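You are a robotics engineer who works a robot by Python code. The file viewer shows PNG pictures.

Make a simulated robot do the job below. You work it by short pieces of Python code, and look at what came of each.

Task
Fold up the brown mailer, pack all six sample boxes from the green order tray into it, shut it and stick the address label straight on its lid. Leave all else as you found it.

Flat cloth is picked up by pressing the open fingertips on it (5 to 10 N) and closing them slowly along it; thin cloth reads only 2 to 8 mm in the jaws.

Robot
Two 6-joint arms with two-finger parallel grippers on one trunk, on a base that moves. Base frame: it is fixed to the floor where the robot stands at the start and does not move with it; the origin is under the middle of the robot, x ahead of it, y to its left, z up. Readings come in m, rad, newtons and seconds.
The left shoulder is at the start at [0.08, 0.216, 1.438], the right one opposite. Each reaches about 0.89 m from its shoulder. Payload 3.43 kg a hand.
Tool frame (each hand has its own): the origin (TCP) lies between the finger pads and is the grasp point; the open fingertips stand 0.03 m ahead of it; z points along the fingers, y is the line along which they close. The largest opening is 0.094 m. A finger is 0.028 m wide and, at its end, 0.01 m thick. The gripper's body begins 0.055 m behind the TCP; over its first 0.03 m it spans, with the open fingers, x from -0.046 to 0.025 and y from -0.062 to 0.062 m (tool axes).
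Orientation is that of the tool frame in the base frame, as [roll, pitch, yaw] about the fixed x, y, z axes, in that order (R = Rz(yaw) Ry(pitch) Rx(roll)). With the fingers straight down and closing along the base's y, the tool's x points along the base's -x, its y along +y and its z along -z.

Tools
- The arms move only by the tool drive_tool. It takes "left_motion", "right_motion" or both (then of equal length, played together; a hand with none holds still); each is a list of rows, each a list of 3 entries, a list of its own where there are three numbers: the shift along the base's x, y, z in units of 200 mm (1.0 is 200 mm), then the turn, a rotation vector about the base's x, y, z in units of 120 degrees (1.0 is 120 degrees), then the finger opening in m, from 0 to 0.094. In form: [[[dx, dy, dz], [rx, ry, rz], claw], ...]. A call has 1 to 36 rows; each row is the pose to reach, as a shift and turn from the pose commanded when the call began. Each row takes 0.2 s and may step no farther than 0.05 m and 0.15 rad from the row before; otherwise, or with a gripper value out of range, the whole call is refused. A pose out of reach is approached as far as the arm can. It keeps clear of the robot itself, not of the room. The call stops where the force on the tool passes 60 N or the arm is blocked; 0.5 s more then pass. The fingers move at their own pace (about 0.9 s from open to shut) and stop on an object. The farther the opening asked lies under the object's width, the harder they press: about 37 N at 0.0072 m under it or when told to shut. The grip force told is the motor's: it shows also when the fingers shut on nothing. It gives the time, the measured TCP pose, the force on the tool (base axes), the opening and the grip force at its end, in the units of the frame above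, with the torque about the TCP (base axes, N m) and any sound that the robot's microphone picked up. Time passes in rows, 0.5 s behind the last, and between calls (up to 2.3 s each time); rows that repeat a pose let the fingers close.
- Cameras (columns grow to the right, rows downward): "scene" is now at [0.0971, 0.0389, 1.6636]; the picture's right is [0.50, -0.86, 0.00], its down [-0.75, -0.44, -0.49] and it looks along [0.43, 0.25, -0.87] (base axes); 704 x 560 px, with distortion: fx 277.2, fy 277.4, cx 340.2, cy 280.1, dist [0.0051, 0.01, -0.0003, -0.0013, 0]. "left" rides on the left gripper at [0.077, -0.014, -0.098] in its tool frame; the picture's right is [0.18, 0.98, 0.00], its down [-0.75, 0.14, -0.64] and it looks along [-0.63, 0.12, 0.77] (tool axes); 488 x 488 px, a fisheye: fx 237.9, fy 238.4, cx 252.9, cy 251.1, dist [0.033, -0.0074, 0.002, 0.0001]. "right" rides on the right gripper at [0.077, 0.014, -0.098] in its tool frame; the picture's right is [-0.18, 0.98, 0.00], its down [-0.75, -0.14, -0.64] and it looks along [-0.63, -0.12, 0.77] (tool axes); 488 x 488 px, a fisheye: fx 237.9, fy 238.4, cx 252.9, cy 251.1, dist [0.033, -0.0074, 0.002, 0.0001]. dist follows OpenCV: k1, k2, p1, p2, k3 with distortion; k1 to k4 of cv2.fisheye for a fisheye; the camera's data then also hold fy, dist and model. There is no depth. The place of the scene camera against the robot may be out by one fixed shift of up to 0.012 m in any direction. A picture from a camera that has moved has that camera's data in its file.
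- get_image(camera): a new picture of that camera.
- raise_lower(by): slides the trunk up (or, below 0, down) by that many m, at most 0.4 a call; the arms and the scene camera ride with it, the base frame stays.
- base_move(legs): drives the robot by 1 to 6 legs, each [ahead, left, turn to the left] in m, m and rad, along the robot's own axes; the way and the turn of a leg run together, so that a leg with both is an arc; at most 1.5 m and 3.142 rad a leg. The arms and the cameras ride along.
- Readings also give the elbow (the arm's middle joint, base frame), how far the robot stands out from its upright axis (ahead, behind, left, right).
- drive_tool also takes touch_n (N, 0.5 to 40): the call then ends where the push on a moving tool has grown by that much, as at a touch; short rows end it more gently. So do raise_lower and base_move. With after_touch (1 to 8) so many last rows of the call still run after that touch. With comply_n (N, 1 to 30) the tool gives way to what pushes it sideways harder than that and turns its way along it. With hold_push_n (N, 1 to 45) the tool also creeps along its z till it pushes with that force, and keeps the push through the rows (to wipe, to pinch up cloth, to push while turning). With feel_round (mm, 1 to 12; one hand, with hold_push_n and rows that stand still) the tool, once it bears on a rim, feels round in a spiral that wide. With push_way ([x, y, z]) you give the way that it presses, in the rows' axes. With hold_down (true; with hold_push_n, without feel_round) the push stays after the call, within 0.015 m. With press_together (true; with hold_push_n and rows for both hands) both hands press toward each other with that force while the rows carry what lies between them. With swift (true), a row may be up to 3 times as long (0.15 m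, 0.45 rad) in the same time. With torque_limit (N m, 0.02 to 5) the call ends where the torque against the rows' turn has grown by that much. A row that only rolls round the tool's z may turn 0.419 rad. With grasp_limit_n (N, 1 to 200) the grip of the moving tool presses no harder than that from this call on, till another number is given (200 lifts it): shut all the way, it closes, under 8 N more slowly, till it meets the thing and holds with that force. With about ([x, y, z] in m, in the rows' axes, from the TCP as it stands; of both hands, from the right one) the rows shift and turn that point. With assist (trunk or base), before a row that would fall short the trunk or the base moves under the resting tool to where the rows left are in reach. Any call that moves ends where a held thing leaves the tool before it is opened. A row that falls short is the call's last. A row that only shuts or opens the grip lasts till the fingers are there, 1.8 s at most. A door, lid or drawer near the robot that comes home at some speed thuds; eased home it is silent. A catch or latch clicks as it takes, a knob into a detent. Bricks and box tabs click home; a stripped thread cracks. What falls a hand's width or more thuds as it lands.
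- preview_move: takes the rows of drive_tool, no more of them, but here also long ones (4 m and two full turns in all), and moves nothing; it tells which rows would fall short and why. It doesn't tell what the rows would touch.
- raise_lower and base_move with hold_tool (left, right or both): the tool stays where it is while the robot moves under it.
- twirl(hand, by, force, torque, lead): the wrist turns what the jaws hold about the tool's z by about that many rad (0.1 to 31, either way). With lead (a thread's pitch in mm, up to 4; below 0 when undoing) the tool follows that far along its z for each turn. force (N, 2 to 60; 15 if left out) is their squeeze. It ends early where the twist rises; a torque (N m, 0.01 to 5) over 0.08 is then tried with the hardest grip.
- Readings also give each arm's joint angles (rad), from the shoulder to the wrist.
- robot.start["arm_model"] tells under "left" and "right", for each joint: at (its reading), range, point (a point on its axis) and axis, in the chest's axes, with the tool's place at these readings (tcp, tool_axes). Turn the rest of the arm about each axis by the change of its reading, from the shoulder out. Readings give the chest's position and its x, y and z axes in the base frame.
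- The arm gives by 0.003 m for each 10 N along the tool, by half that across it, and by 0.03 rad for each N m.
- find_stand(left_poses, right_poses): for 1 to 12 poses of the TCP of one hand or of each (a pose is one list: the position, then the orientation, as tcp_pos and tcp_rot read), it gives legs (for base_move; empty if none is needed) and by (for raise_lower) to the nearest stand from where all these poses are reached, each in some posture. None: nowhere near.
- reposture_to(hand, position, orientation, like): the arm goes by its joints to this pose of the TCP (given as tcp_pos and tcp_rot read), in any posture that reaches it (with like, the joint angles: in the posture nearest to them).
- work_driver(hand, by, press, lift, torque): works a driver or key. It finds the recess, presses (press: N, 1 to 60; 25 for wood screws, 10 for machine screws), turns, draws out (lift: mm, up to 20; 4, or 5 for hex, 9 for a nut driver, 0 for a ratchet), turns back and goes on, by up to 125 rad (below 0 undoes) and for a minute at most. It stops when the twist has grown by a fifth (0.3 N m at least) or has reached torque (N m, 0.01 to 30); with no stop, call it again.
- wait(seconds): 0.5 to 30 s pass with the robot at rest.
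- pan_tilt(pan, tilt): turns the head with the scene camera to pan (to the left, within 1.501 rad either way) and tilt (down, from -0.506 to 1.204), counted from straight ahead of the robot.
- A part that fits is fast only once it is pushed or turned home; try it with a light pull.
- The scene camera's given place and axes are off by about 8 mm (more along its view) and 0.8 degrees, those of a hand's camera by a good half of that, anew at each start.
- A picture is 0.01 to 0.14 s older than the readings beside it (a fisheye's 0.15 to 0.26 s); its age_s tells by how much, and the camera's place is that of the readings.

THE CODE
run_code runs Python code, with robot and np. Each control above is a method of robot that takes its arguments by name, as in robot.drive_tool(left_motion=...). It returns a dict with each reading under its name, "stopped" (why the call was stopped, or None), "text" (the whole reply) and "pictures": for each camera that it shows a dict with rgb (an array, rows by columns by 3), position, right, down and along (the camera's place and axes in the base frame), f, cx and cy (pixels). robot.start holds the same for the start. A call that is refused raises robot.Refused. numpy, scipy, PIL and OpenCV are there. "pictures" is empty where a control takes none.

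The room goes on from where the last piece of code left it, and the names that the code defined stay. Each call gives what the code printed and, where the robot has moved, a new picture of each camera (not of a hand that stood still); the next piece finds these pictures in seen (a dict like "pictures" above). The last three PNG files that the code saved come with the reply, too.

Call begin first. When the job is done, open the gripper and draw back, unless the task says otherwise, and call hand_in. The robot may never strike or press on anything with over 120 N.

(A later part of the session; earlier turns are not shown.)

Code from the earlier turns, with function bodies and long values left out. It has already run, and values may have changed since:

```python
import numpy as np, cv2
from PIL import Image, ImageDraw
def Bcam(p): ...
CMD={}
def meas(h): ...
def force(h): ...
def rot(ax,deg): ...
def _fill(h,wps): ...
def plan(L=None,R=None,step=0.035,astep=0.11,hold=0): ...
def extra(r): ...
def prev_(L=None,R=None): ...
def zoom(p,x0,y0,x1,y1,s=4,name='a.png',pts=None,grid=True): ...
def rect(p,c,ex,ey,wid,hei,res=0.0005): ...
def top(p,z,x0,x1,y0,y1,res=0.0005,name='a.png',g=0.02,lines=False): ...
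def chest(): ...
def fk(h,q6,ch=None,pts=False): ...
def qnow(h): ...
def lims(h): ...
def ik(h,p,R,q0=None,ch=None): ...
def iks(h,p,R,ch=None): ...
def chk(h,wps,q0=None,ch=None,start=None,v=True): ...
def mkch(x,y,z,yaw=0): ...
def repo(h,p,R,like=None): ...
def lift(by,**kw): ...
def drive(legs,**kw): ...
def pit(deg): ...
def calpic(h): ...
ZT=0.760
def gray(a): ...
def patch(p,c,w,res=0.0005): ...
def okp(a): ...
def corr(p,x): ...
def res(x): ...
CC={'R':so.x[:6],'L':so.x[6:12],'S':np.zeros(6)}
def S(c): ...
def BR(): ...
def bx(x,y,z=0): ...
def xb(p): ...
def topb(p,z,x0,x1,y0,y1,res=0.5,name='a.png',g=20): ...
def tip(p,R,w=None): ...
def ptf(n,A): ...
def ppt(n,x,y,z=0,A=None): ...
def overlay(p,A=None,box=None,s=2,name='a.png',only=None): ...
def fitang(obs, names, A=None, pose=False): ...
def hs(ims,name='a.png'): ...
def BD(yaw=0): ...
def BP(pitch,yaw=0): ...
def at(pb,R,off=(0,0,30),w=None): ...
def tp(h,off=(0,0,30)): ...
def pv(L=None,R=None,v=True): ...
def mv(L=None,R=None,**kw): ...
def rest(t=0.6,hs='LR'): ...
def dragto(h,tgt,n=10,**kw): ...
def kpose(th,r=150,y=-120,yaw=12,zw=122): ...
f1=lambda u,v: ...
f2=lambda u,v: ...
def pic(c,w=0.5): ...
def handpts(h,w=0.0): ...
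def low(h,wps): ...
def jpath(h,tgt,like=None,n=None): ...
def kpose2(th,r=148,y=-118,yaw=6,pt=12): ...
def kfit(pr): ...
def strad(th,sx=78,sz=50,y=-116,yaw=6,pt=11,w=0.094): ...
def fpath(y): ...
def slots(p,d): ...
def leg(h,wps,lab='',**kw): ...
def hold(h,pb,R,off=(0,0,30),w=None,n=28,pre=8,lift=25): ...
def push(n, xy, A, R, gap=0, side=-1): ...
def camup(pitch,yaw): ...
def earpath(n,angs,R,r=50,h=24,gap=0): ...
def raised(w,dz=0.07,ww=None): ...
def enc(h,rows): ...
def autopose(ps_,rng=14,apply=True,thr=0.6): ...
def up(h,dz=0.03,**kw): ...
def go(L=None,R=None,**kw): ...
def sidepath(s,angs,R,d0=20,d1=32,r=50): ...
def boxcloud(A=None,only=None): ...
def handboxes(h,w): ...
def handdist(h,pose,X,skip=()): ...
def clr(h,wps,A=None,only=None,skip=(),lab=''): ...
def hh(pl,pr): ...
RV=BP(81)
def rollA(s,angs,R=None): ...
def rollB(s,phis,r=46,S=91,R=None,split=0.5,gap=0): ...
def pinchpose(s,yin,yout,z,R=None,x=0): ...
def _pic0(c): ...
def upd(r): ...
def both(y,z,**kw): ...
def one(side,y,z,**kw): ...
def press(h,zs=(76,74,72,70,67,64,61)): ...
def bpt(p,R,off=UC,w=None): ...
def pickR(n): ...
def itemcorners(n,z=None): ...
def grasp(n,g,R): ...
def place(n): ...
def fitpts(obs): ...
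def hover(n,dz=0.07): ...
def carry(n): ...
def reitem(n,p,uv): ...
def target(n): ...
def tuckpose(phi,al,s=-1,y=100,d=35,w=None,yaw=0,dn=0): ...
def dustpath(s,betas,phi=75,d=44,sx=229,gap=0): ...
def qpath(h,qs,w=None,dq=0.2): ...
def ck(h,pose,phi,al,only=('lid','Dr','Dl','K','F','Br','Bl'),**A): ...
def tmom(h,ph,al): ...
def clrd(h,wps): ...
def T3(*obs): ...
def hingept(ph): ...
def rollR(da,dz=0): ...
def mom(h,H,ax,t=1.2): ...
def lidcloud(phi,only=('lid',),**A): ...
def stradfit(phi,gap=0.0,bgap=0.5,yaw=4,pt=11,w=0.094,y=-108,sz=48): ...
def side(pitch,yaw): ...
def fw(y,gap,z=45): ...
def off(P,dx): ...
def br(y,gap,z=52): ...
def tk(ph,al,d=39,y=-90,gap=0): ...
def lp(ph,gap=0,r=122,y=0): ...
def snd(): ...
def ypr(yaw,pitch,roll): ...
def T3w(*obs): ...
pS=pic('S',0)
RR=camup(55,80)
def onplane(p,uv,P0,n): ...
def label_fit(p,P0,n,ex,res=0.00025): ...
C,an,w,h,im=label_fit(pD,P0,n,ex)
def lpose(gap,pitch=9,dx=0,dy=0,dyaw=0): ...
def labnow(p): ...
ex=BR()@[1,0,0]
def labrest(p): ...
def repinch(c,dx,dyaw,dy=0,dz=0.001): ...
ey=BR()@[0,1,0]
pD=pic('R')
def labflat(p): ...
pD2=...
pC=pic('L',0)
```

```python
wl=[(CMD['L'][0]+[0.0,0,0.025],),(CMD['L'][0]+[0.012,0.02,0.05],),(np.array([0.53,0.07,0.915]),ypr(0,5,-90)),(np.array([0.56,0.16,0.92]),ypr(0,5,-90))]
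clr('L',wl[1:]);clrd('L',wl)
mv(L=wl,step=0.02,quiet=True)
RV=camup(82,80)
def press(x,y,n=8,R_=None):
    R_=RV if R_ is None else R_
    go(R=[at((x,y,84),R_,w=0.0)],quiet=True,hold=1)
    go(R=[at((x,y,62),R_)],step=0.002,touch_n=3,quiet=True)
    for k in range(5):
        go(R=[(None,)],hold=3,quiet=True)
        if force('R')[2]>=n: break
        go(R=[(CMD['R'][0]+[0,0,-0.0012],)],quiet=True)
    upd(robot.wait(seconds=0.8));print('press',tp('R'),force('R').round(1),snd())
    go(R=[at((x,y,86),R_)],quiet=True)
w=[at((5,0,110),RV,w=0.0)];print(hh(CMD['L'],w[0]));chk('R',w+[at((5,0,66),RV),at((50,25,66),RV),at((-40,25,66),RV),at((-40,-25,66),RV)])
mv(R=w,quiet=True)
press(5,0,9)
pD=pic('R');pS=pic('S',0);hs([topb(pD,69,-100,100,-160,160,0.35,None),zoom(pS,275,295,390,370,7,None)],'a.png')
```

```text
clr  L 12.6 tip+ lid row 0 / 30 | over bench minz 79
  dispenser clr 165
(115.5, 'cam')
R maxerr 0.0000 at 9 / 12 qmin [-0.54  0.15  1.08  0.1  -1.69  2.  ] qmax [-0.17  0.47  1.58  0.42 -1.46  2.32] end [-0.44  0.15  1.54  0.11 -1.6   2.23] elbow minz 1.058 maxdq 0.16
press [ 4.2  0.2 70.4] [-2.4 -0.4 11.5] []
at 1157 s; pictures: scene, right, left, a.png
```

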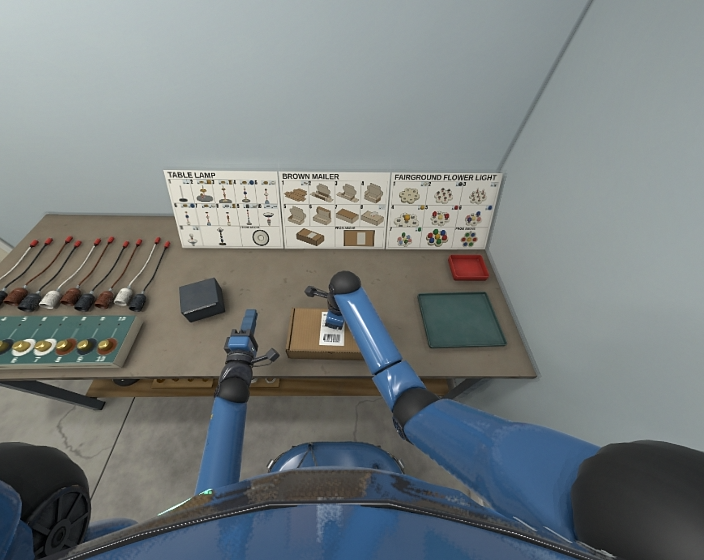

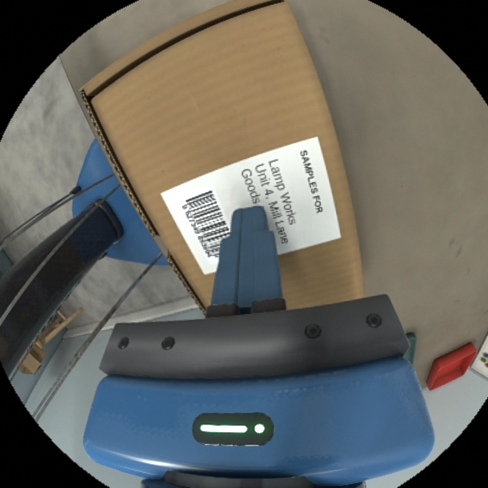

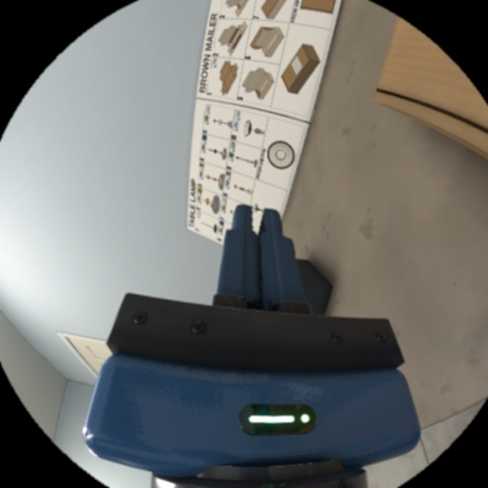

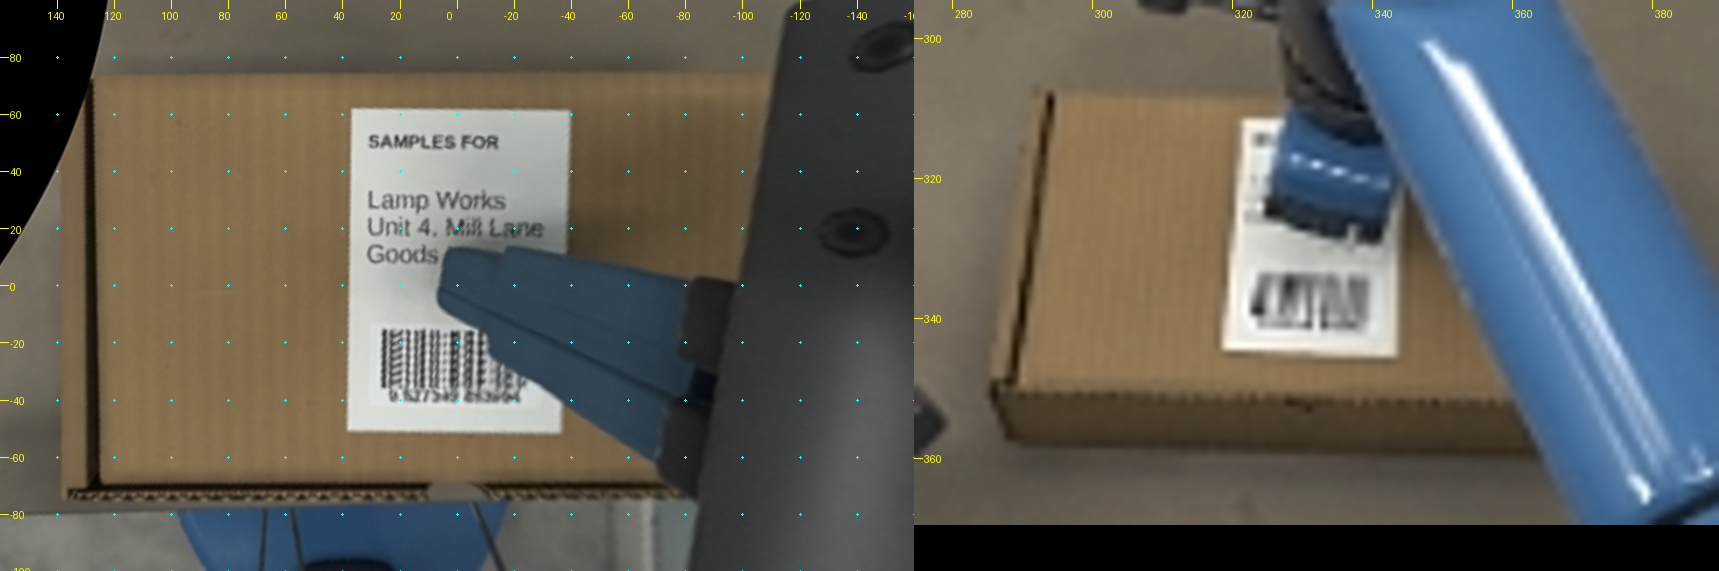

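```python
for x,y in((48,0),(48,22),(5,22),(-38,22),(-38,0),(-38,-22),(5,-22),(48,-22)):
    press(x,y,6)
vw=at((30,-95,135),RR,w=0.0)
mv(R=[at((40,-30,110),RV),vw],hold=2,quiet=True);pE=pic('R');labflat(pE)
mv(R=[at((5,-10,100),RV),at((5,-10,82),RV)],quiet=True)
go(R=[at((5,-10,62),RV)],step=0.002,touch_n=2.5,quiet=True);go(R=[(None,)],hold=3,quiet=True);print('touch',tp('R'),force('R').round(1))
go(R=[(CMD['R'][0]+ey*0.005,)],step=0.002,hold=3,quiet=True);print('drag',tp('R'),force('R').round(1))
go(R=[(CMD['R'][0]+[0,0,0.02],)],step=0.01,quiet=True)
mv(R=[vw],hold=2,quiet=True);pF=pic('R');labflat(pF)
hs([topb(pE,69,-100,100,-160,160,0.35,None),topb(pF,69,-100,100,-160,160,0.35,None)],'a.png')
```

```text
press [47.9  0.1 72.8] [-2.7 -2.8  7.2] []
press [49.8 23.2 71.9] [-1.4 -0.8  7.2] []
press [ 4.5 20.  70.2] [-3.8  0.4  6.6] []
press [-37.3  21.9  68.7] [-2.1 -1.3  7. ] []
press [-38.3   0.5  69.6] [-1.5 -0.3  7.1] []
press [-38.3 -20.3  68.8] [-1.4 -0.6  7. ] []
press [  4.5 -24.3  70.6] [-1.1 -0.8  7. ] []
press [ 48.2 -20.4  71. ] [-1.2  1.1  6.8] []
flat: centre [ 3.7  0.1 69.5] turn -0.0 size 77.0 114.2
touch [  4.7 -11.   71.6] [-2.   0.5  1.3]
drag [ 4.8 -6.4 72.2] [1.2 0.  0.9]
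flat: centre [ 5.4  1.  69.5] turn -0.0 size 76.7 114.0
at 1244 s; pictures: scene, right, a.png
```

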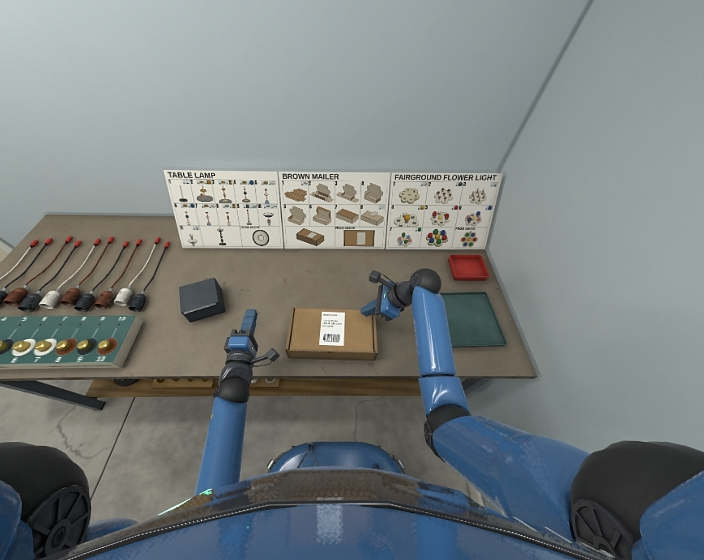

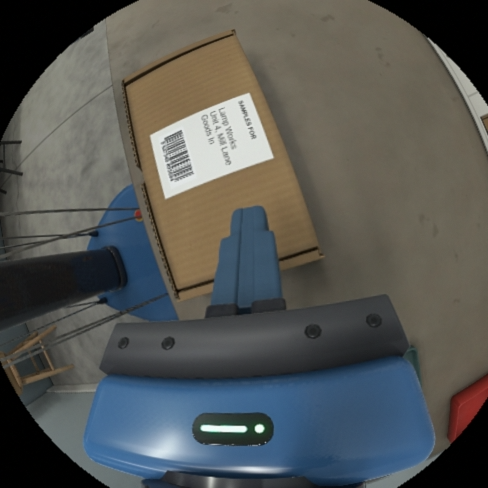

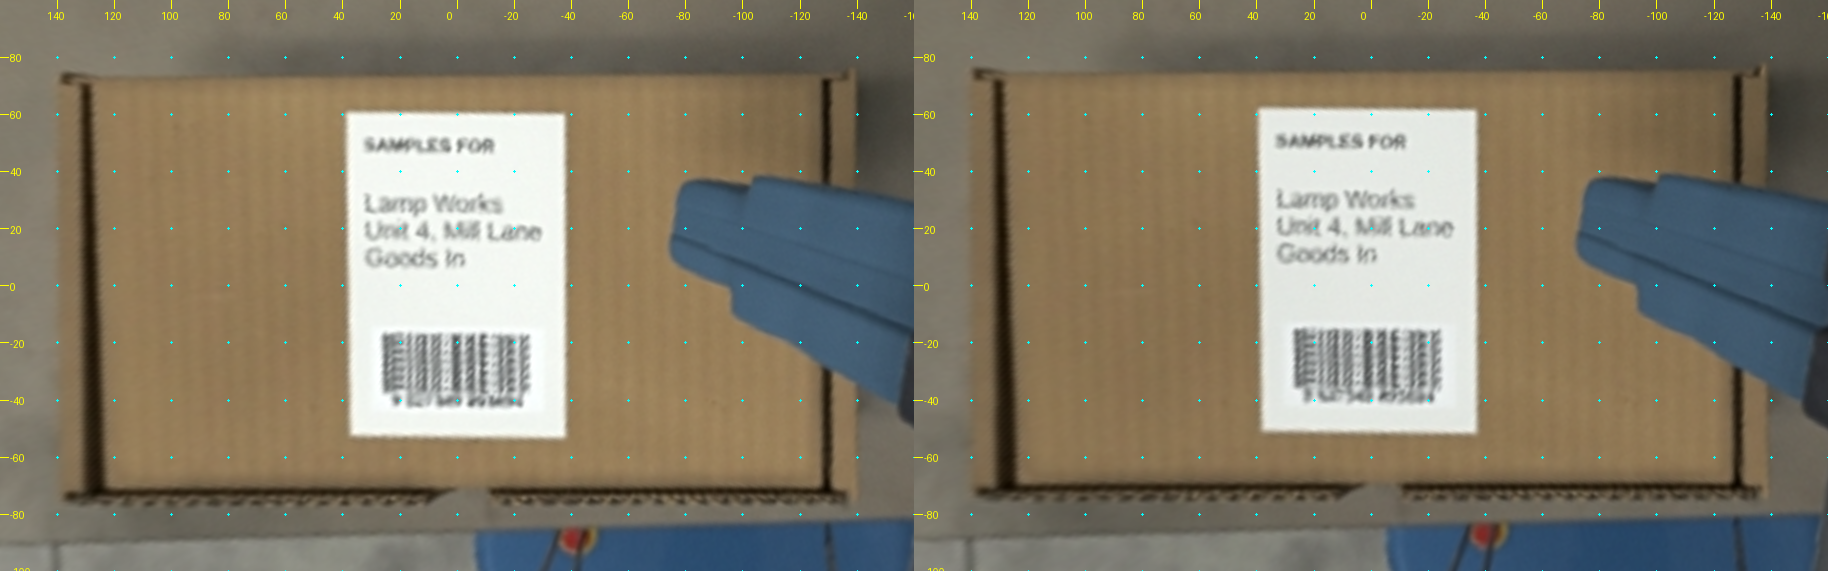

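```python
mv(R=[at((5,-10,100),RV),at((5,-10,80),RV)],quiet=True)
go(R=[at((5,-10,62),RV)],step=0.002,touch_n=3,quiet=True)
for k in range(4):
    go(R=[(None,)],hold=3,quiet=True)
    if force('R')[2]>=3.5: break
    go(R=[(CMD['R'][0]+[0,0,-0.001],)],quiet=True)
print('touch',tp('R'),force('R').round(1))
for k in range(2):
    go(R=[(CMD['R'][0]+ey*0.0035,)],step=0.002,hold=3,quiet=True);print('drag',tp('R'),force('R').round(1))
go(R=[(CMD['R'][0]+[0,0,0.02],)],step=0.01,quiet=True)
mv(R=[vw],hold=2,quiet=True);pG=pic('R');labflat(pG)
def edges(p):
    a=rect(p,bx(55,0,69.5),-ey,-ex,0.32,0.01,0.00025).astype(float).mean((0,2));yy=160-(np.arange(len(a))+.5)*0.25
    w=yy[a>150];gl=yy[(yy>115)&(yy<140)][a[(yy>115)&(yy<140)].argmin()];gr=yy[(yy<-115)&(yy>-140)][a[(yy<-115)&(yy>-140)].argmin()]
    return 'margin left %.1f right %.1f, box mid %.1f'%(gl-w.max(),w.min()-gr,(gl+gr)/2)
print(edges(pE),'|',edges(pF),'|',edges(pG))
topb(pG,69,-100,100,-160,160,0.3,'a.png');
```

```text
touch [ 4.9 -9.6 72. ] [ 1.  -0.   4.1]
drag [ 4.5 -9.2 71.3] [-0.1 -2.6  6.5]
drag [ 4.4 -6.  69.4] [-1.4 -3.4  6.7]
flat: centre [ 6.1  4.3 69.5] turn 0.21 size 77.3 114.8
margin left 90.2 right 90.8, box mid 0.0 | margin left 90.2 right 90.8, box mid 0.8 | margin left 91.0 right 91.8, box mid 4.1
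at 1256 s; pictures: scene, a.png
```

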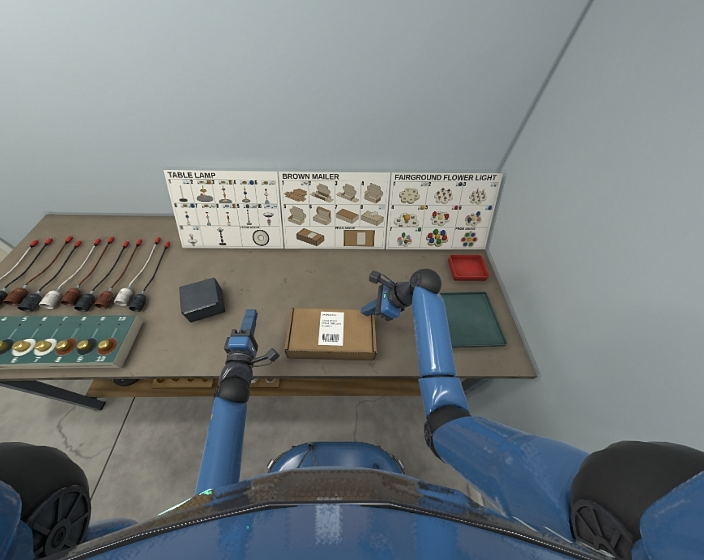

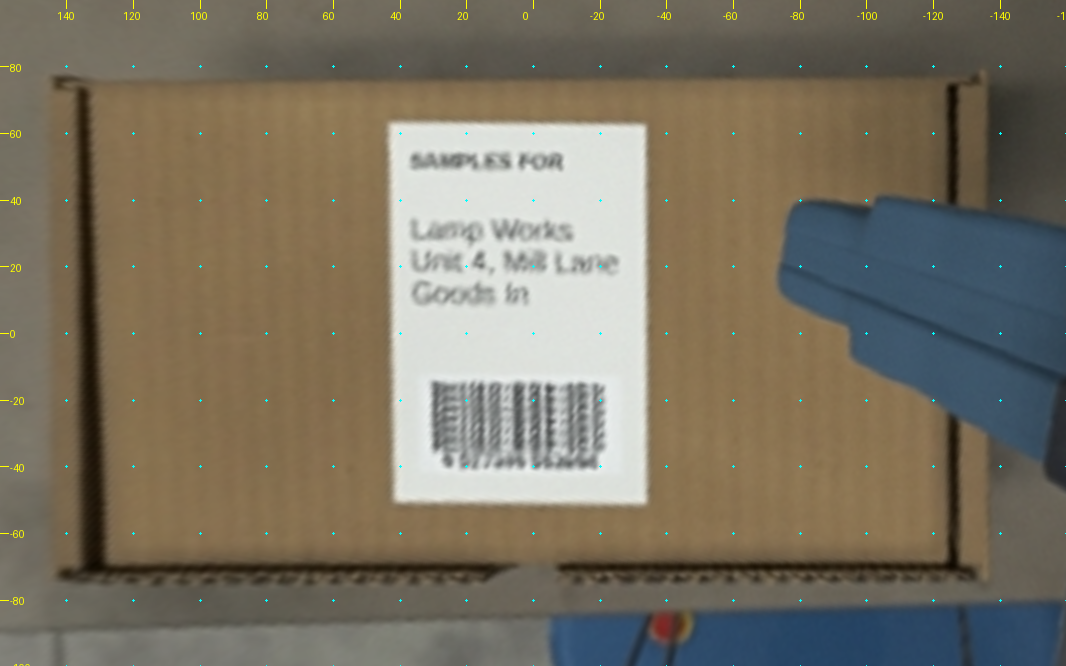

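```python
wr=[(CMD['R'][0]+[0,-0.06,0.05],None,0.094),(np.array([0.52,-0.36,1.0]),)];wl=[(CMD['L'][0]+[0.0,0.02,0.06],None,0.094),(np.array([0.56,0.22,1.02]),ypr(0,10,-90))]
if pv(R=wr): go(R=wr,quiet=True)
if pv(L=wl): go(L=wl,quiet=True)
rest(15,'LR')
pS=pic('S');p0=corr(Bcam(robot.start['pictures']['scene']),CC['S'])
a=top(p0,ZT+0.02,0.42,1.0,-0.75,0.9,0.0012,None,g=0.1);b=top(pS,ZT+0.02,0.42,1.0,-0.75,0.9,0.0012,None,g=0.1)
o=Image.new('RGB',(a.size[0],a.size[1]*2));o.paste(a,(0,0));o.paste(b,(0,a.size[1]));o.save('a.png')
zoom(pS,275,295,390,370,9,'b.png');
```

```text
preview: right hand would fall short: row 2 (row 2: joint 5 at its end (1 is at the shoulder); short by 0.046 m and 0.0 rad; the last pose is in reach with the trunk moved by 0.05 m; with assist the robot looks for a place from which the rows are in reach)
  preview: left hand would fall short: row 2 (row 2: joint 6 at its end (1 is at the shoulder); short by 0.058 m and 0.087 rad; the last pose is in reach with the trunk moved by -0.05 m; with assist the robot looks for a place from which the rows are in reach)
t 1271.1 stopped: None 
  L p [0.5609 0.1605 0.9204] z [ 1.    0.   -0.08] y [-0.08 -0.   -1.  ] F [ 0.1 -0.4  0. ] T [-0.   -0.01  0.02] w 0.0061 g 0.1 err [0.9 0.5 0.4] q [ 0.16 -0.37  1.66 -0.71  0.25  2.25]
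  R p [ 0.6001 -0.1884  0.9195] z [ 0.12  0.56 -0.82] y [ 0.98 -0.19  0.01] F [-0.   0.2  0.9] T [-0.01 -0.01  0.02] w 0.0 g 22.1 err [-0.4 -0.8 -0.1] q [-0.    0.17  1.6   0.6  -1.62  1.84]
at 1272 s; pictures: scene, a.png, b.png
```

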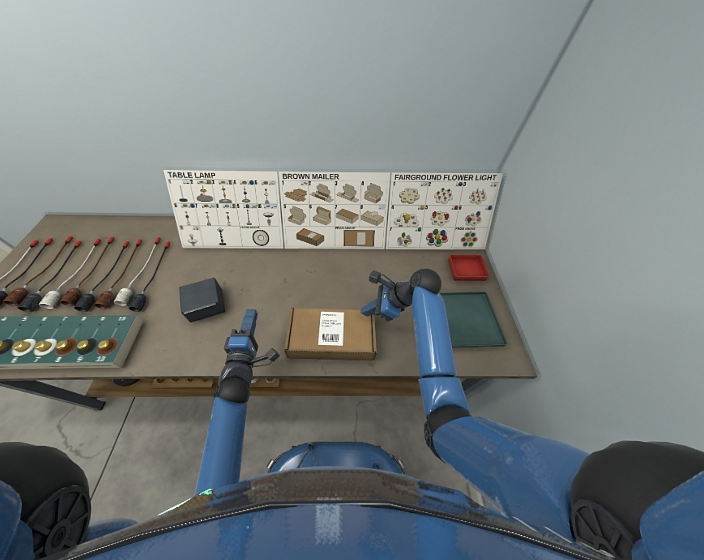

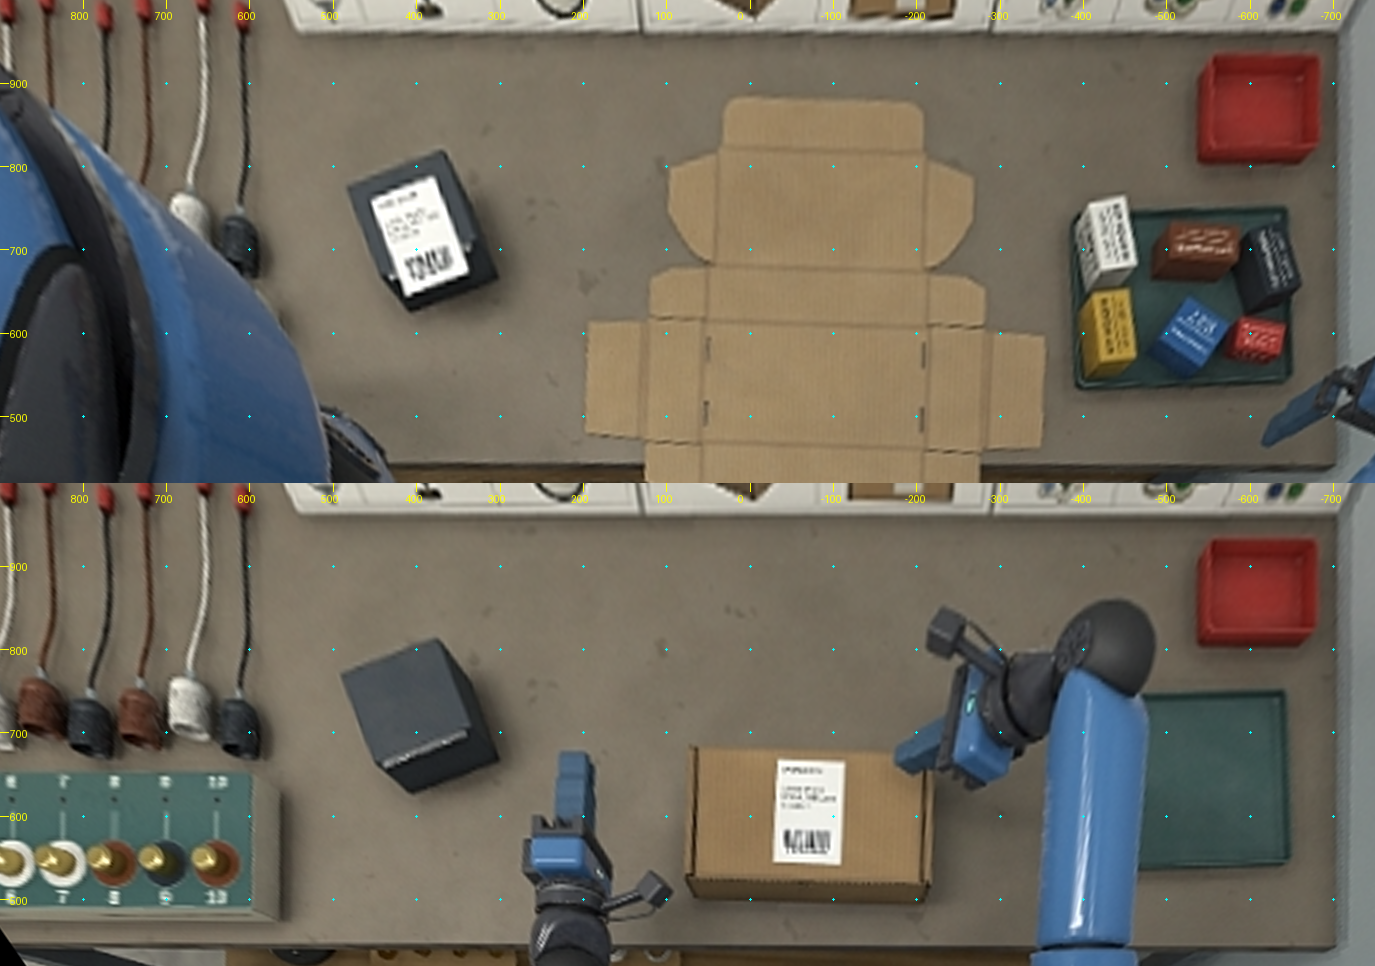

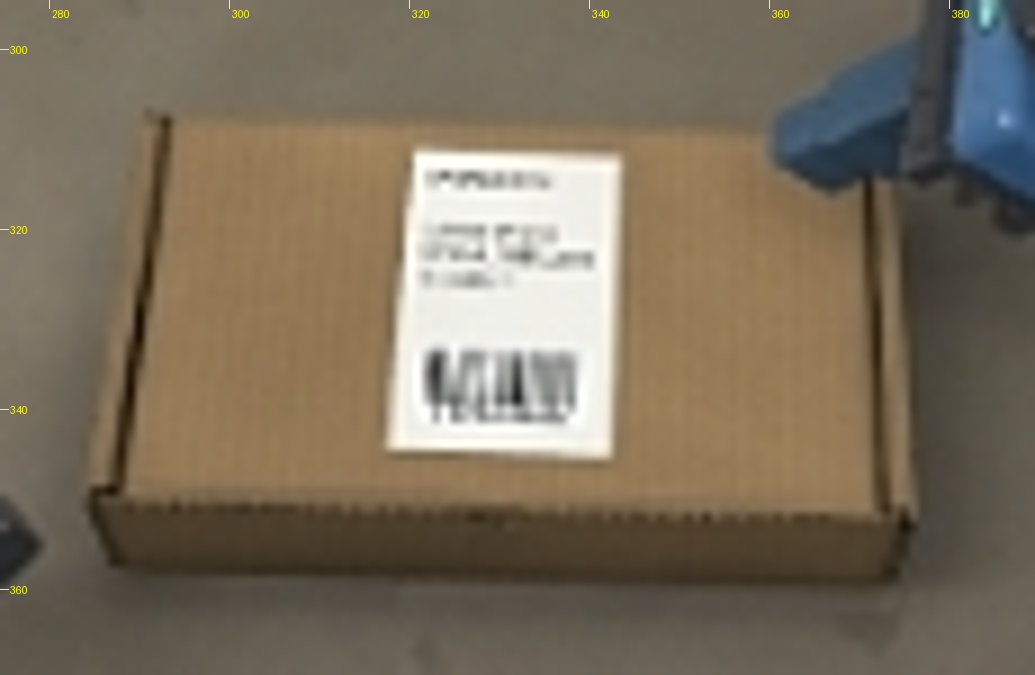

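```python
go(L=[(None,None,0.094)],R=[(None,None,0.094)],hold=5,quiet=True)
wr=[(CMD['R'][0]+[0,-0.08,0.02],)]
if pv(R=wr): go(R=wr,quiet=True)
lift(0.07)
drive([[-0.12,0,0]])
rest(10,'')
pS=pic('S');pL=pic('L',0);pR=pic('R',0)
hs([zoom(pS,270,265,400,365,7,None),Image.fromarray(pL['rgb']).resize((700,700)),],'a.png')
```

```text
preview: every row is in reach
[] chest [ 0.0796 -0.0888  1.4778]
t 1276.3 stopped: None 
  L p [0.561  0.1608 0.9907] z [ 1.    0.   -0.08] y [-0.08 -0.   -1.  ] F [-0.4  0.6  0.5] T [0.02 0.01 0.  ] w 0.094 g 0.0 err [0. 0. 0.] q [ 0.16 -0.37  1.67 -0.73  0.24  2.27]
  R p [ 0.6006 -0.268   1.0067] z [ 0.12  0.56 -0.82] y [ 0.98 -0.19  0.01] F [ 0.8 -0.1  0.1] T [ 0.01 -0.01 -0.01] w 0.094 g 0.0 err [0. 0. 0.] q [ 0.19  0.2   1.63  0.62 -1.77  1.72]
[] chest [-0.0442 -0.0883  1.4777] head -0.00030000000000002247 [0.583, 0.358, 0.356, 0.351]
t 1278.2 stopped: None 
  L p [0.4384 0.1605 0.9909] z [ 1.    0.   -0.08] y [-0.08  0.   -1.  ] F [0.2 0.2 0. ] T [ 0.02  0.01 -0.03] w 0.094 g 0.1 err [0. 0. 0.] q [ 0.16 -0.37  1.67 -0.73  0.24  2.27]
  R p [ 0.4778 -0.2694  1.0097] z [ 0.12  0.56 -0.82] y [ 0.98 -0.19  0.01] F [-0.6 -0.7  0.4] T [ 0.01 -0.05 -0.02] w 0.094 g 0.0 err [0. 0. 0.] q [ 0.19  0.2   1.63  0.62 -1.77  1.72]
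at 1289 s; pictures: scene, right, left, a.png
```

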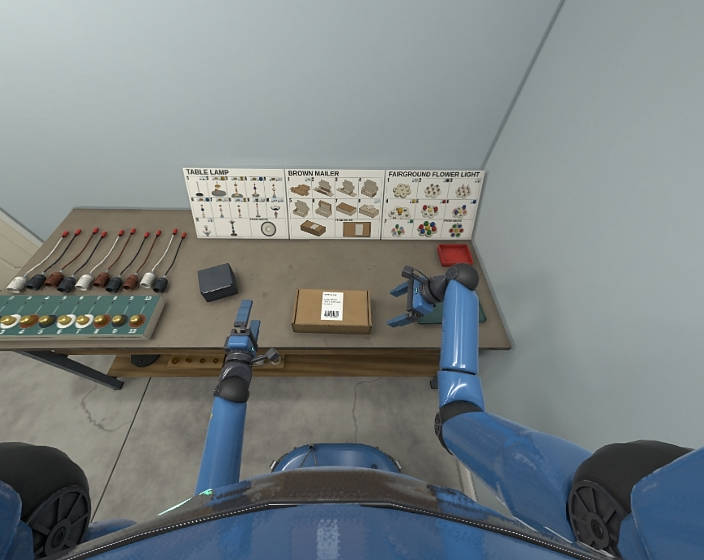

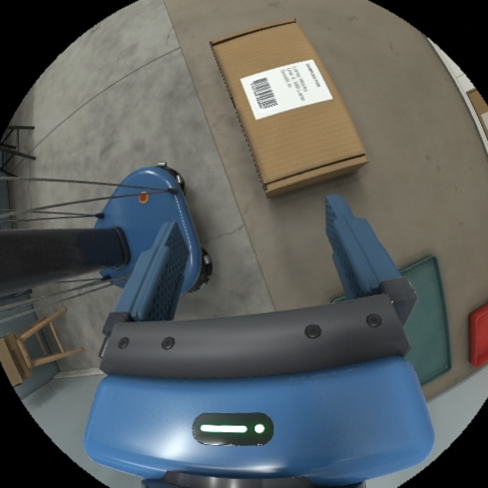

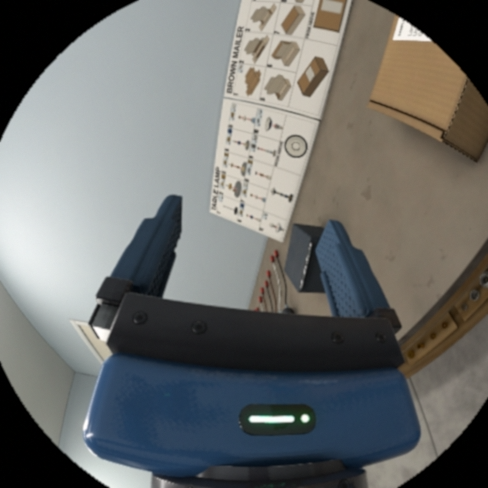

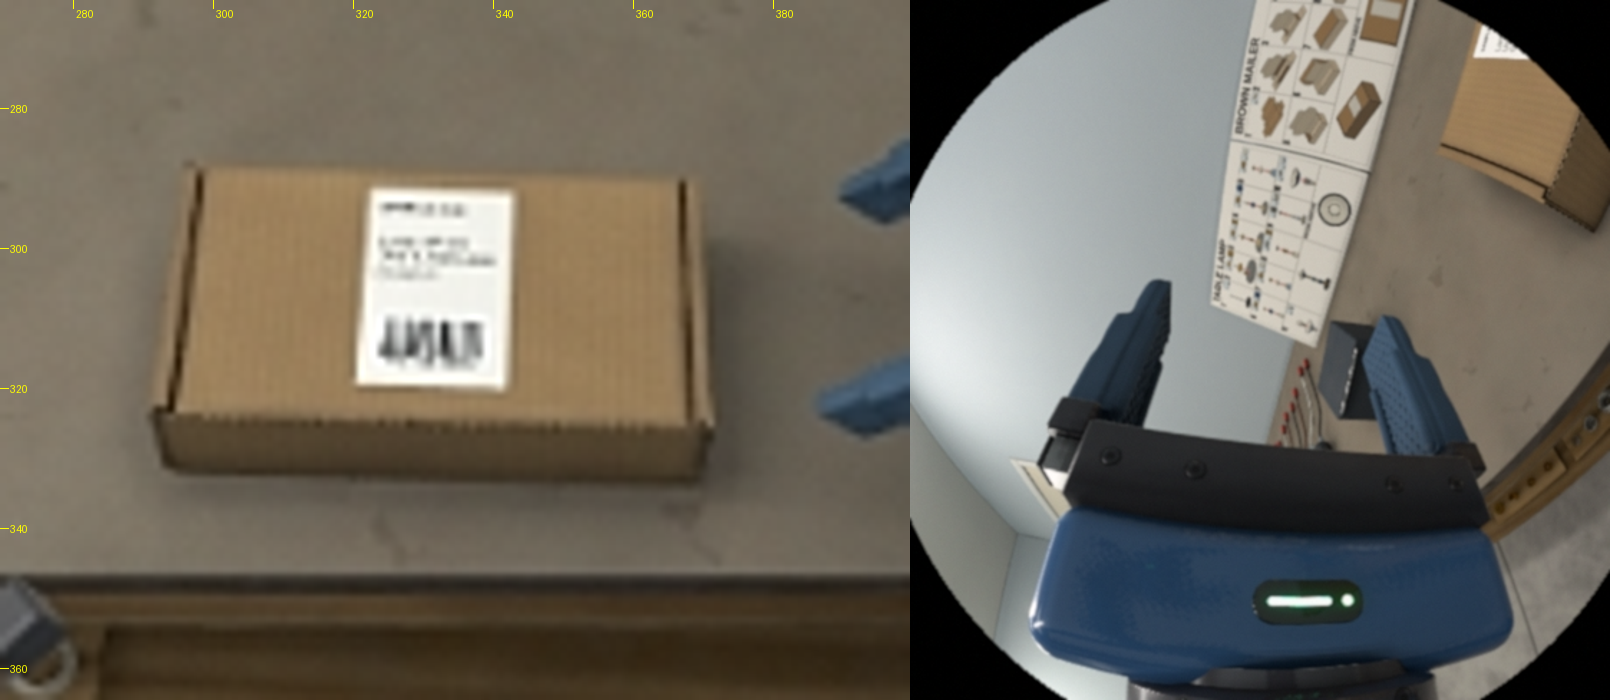

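Request:
hand_in()

```text
Handed in.
```

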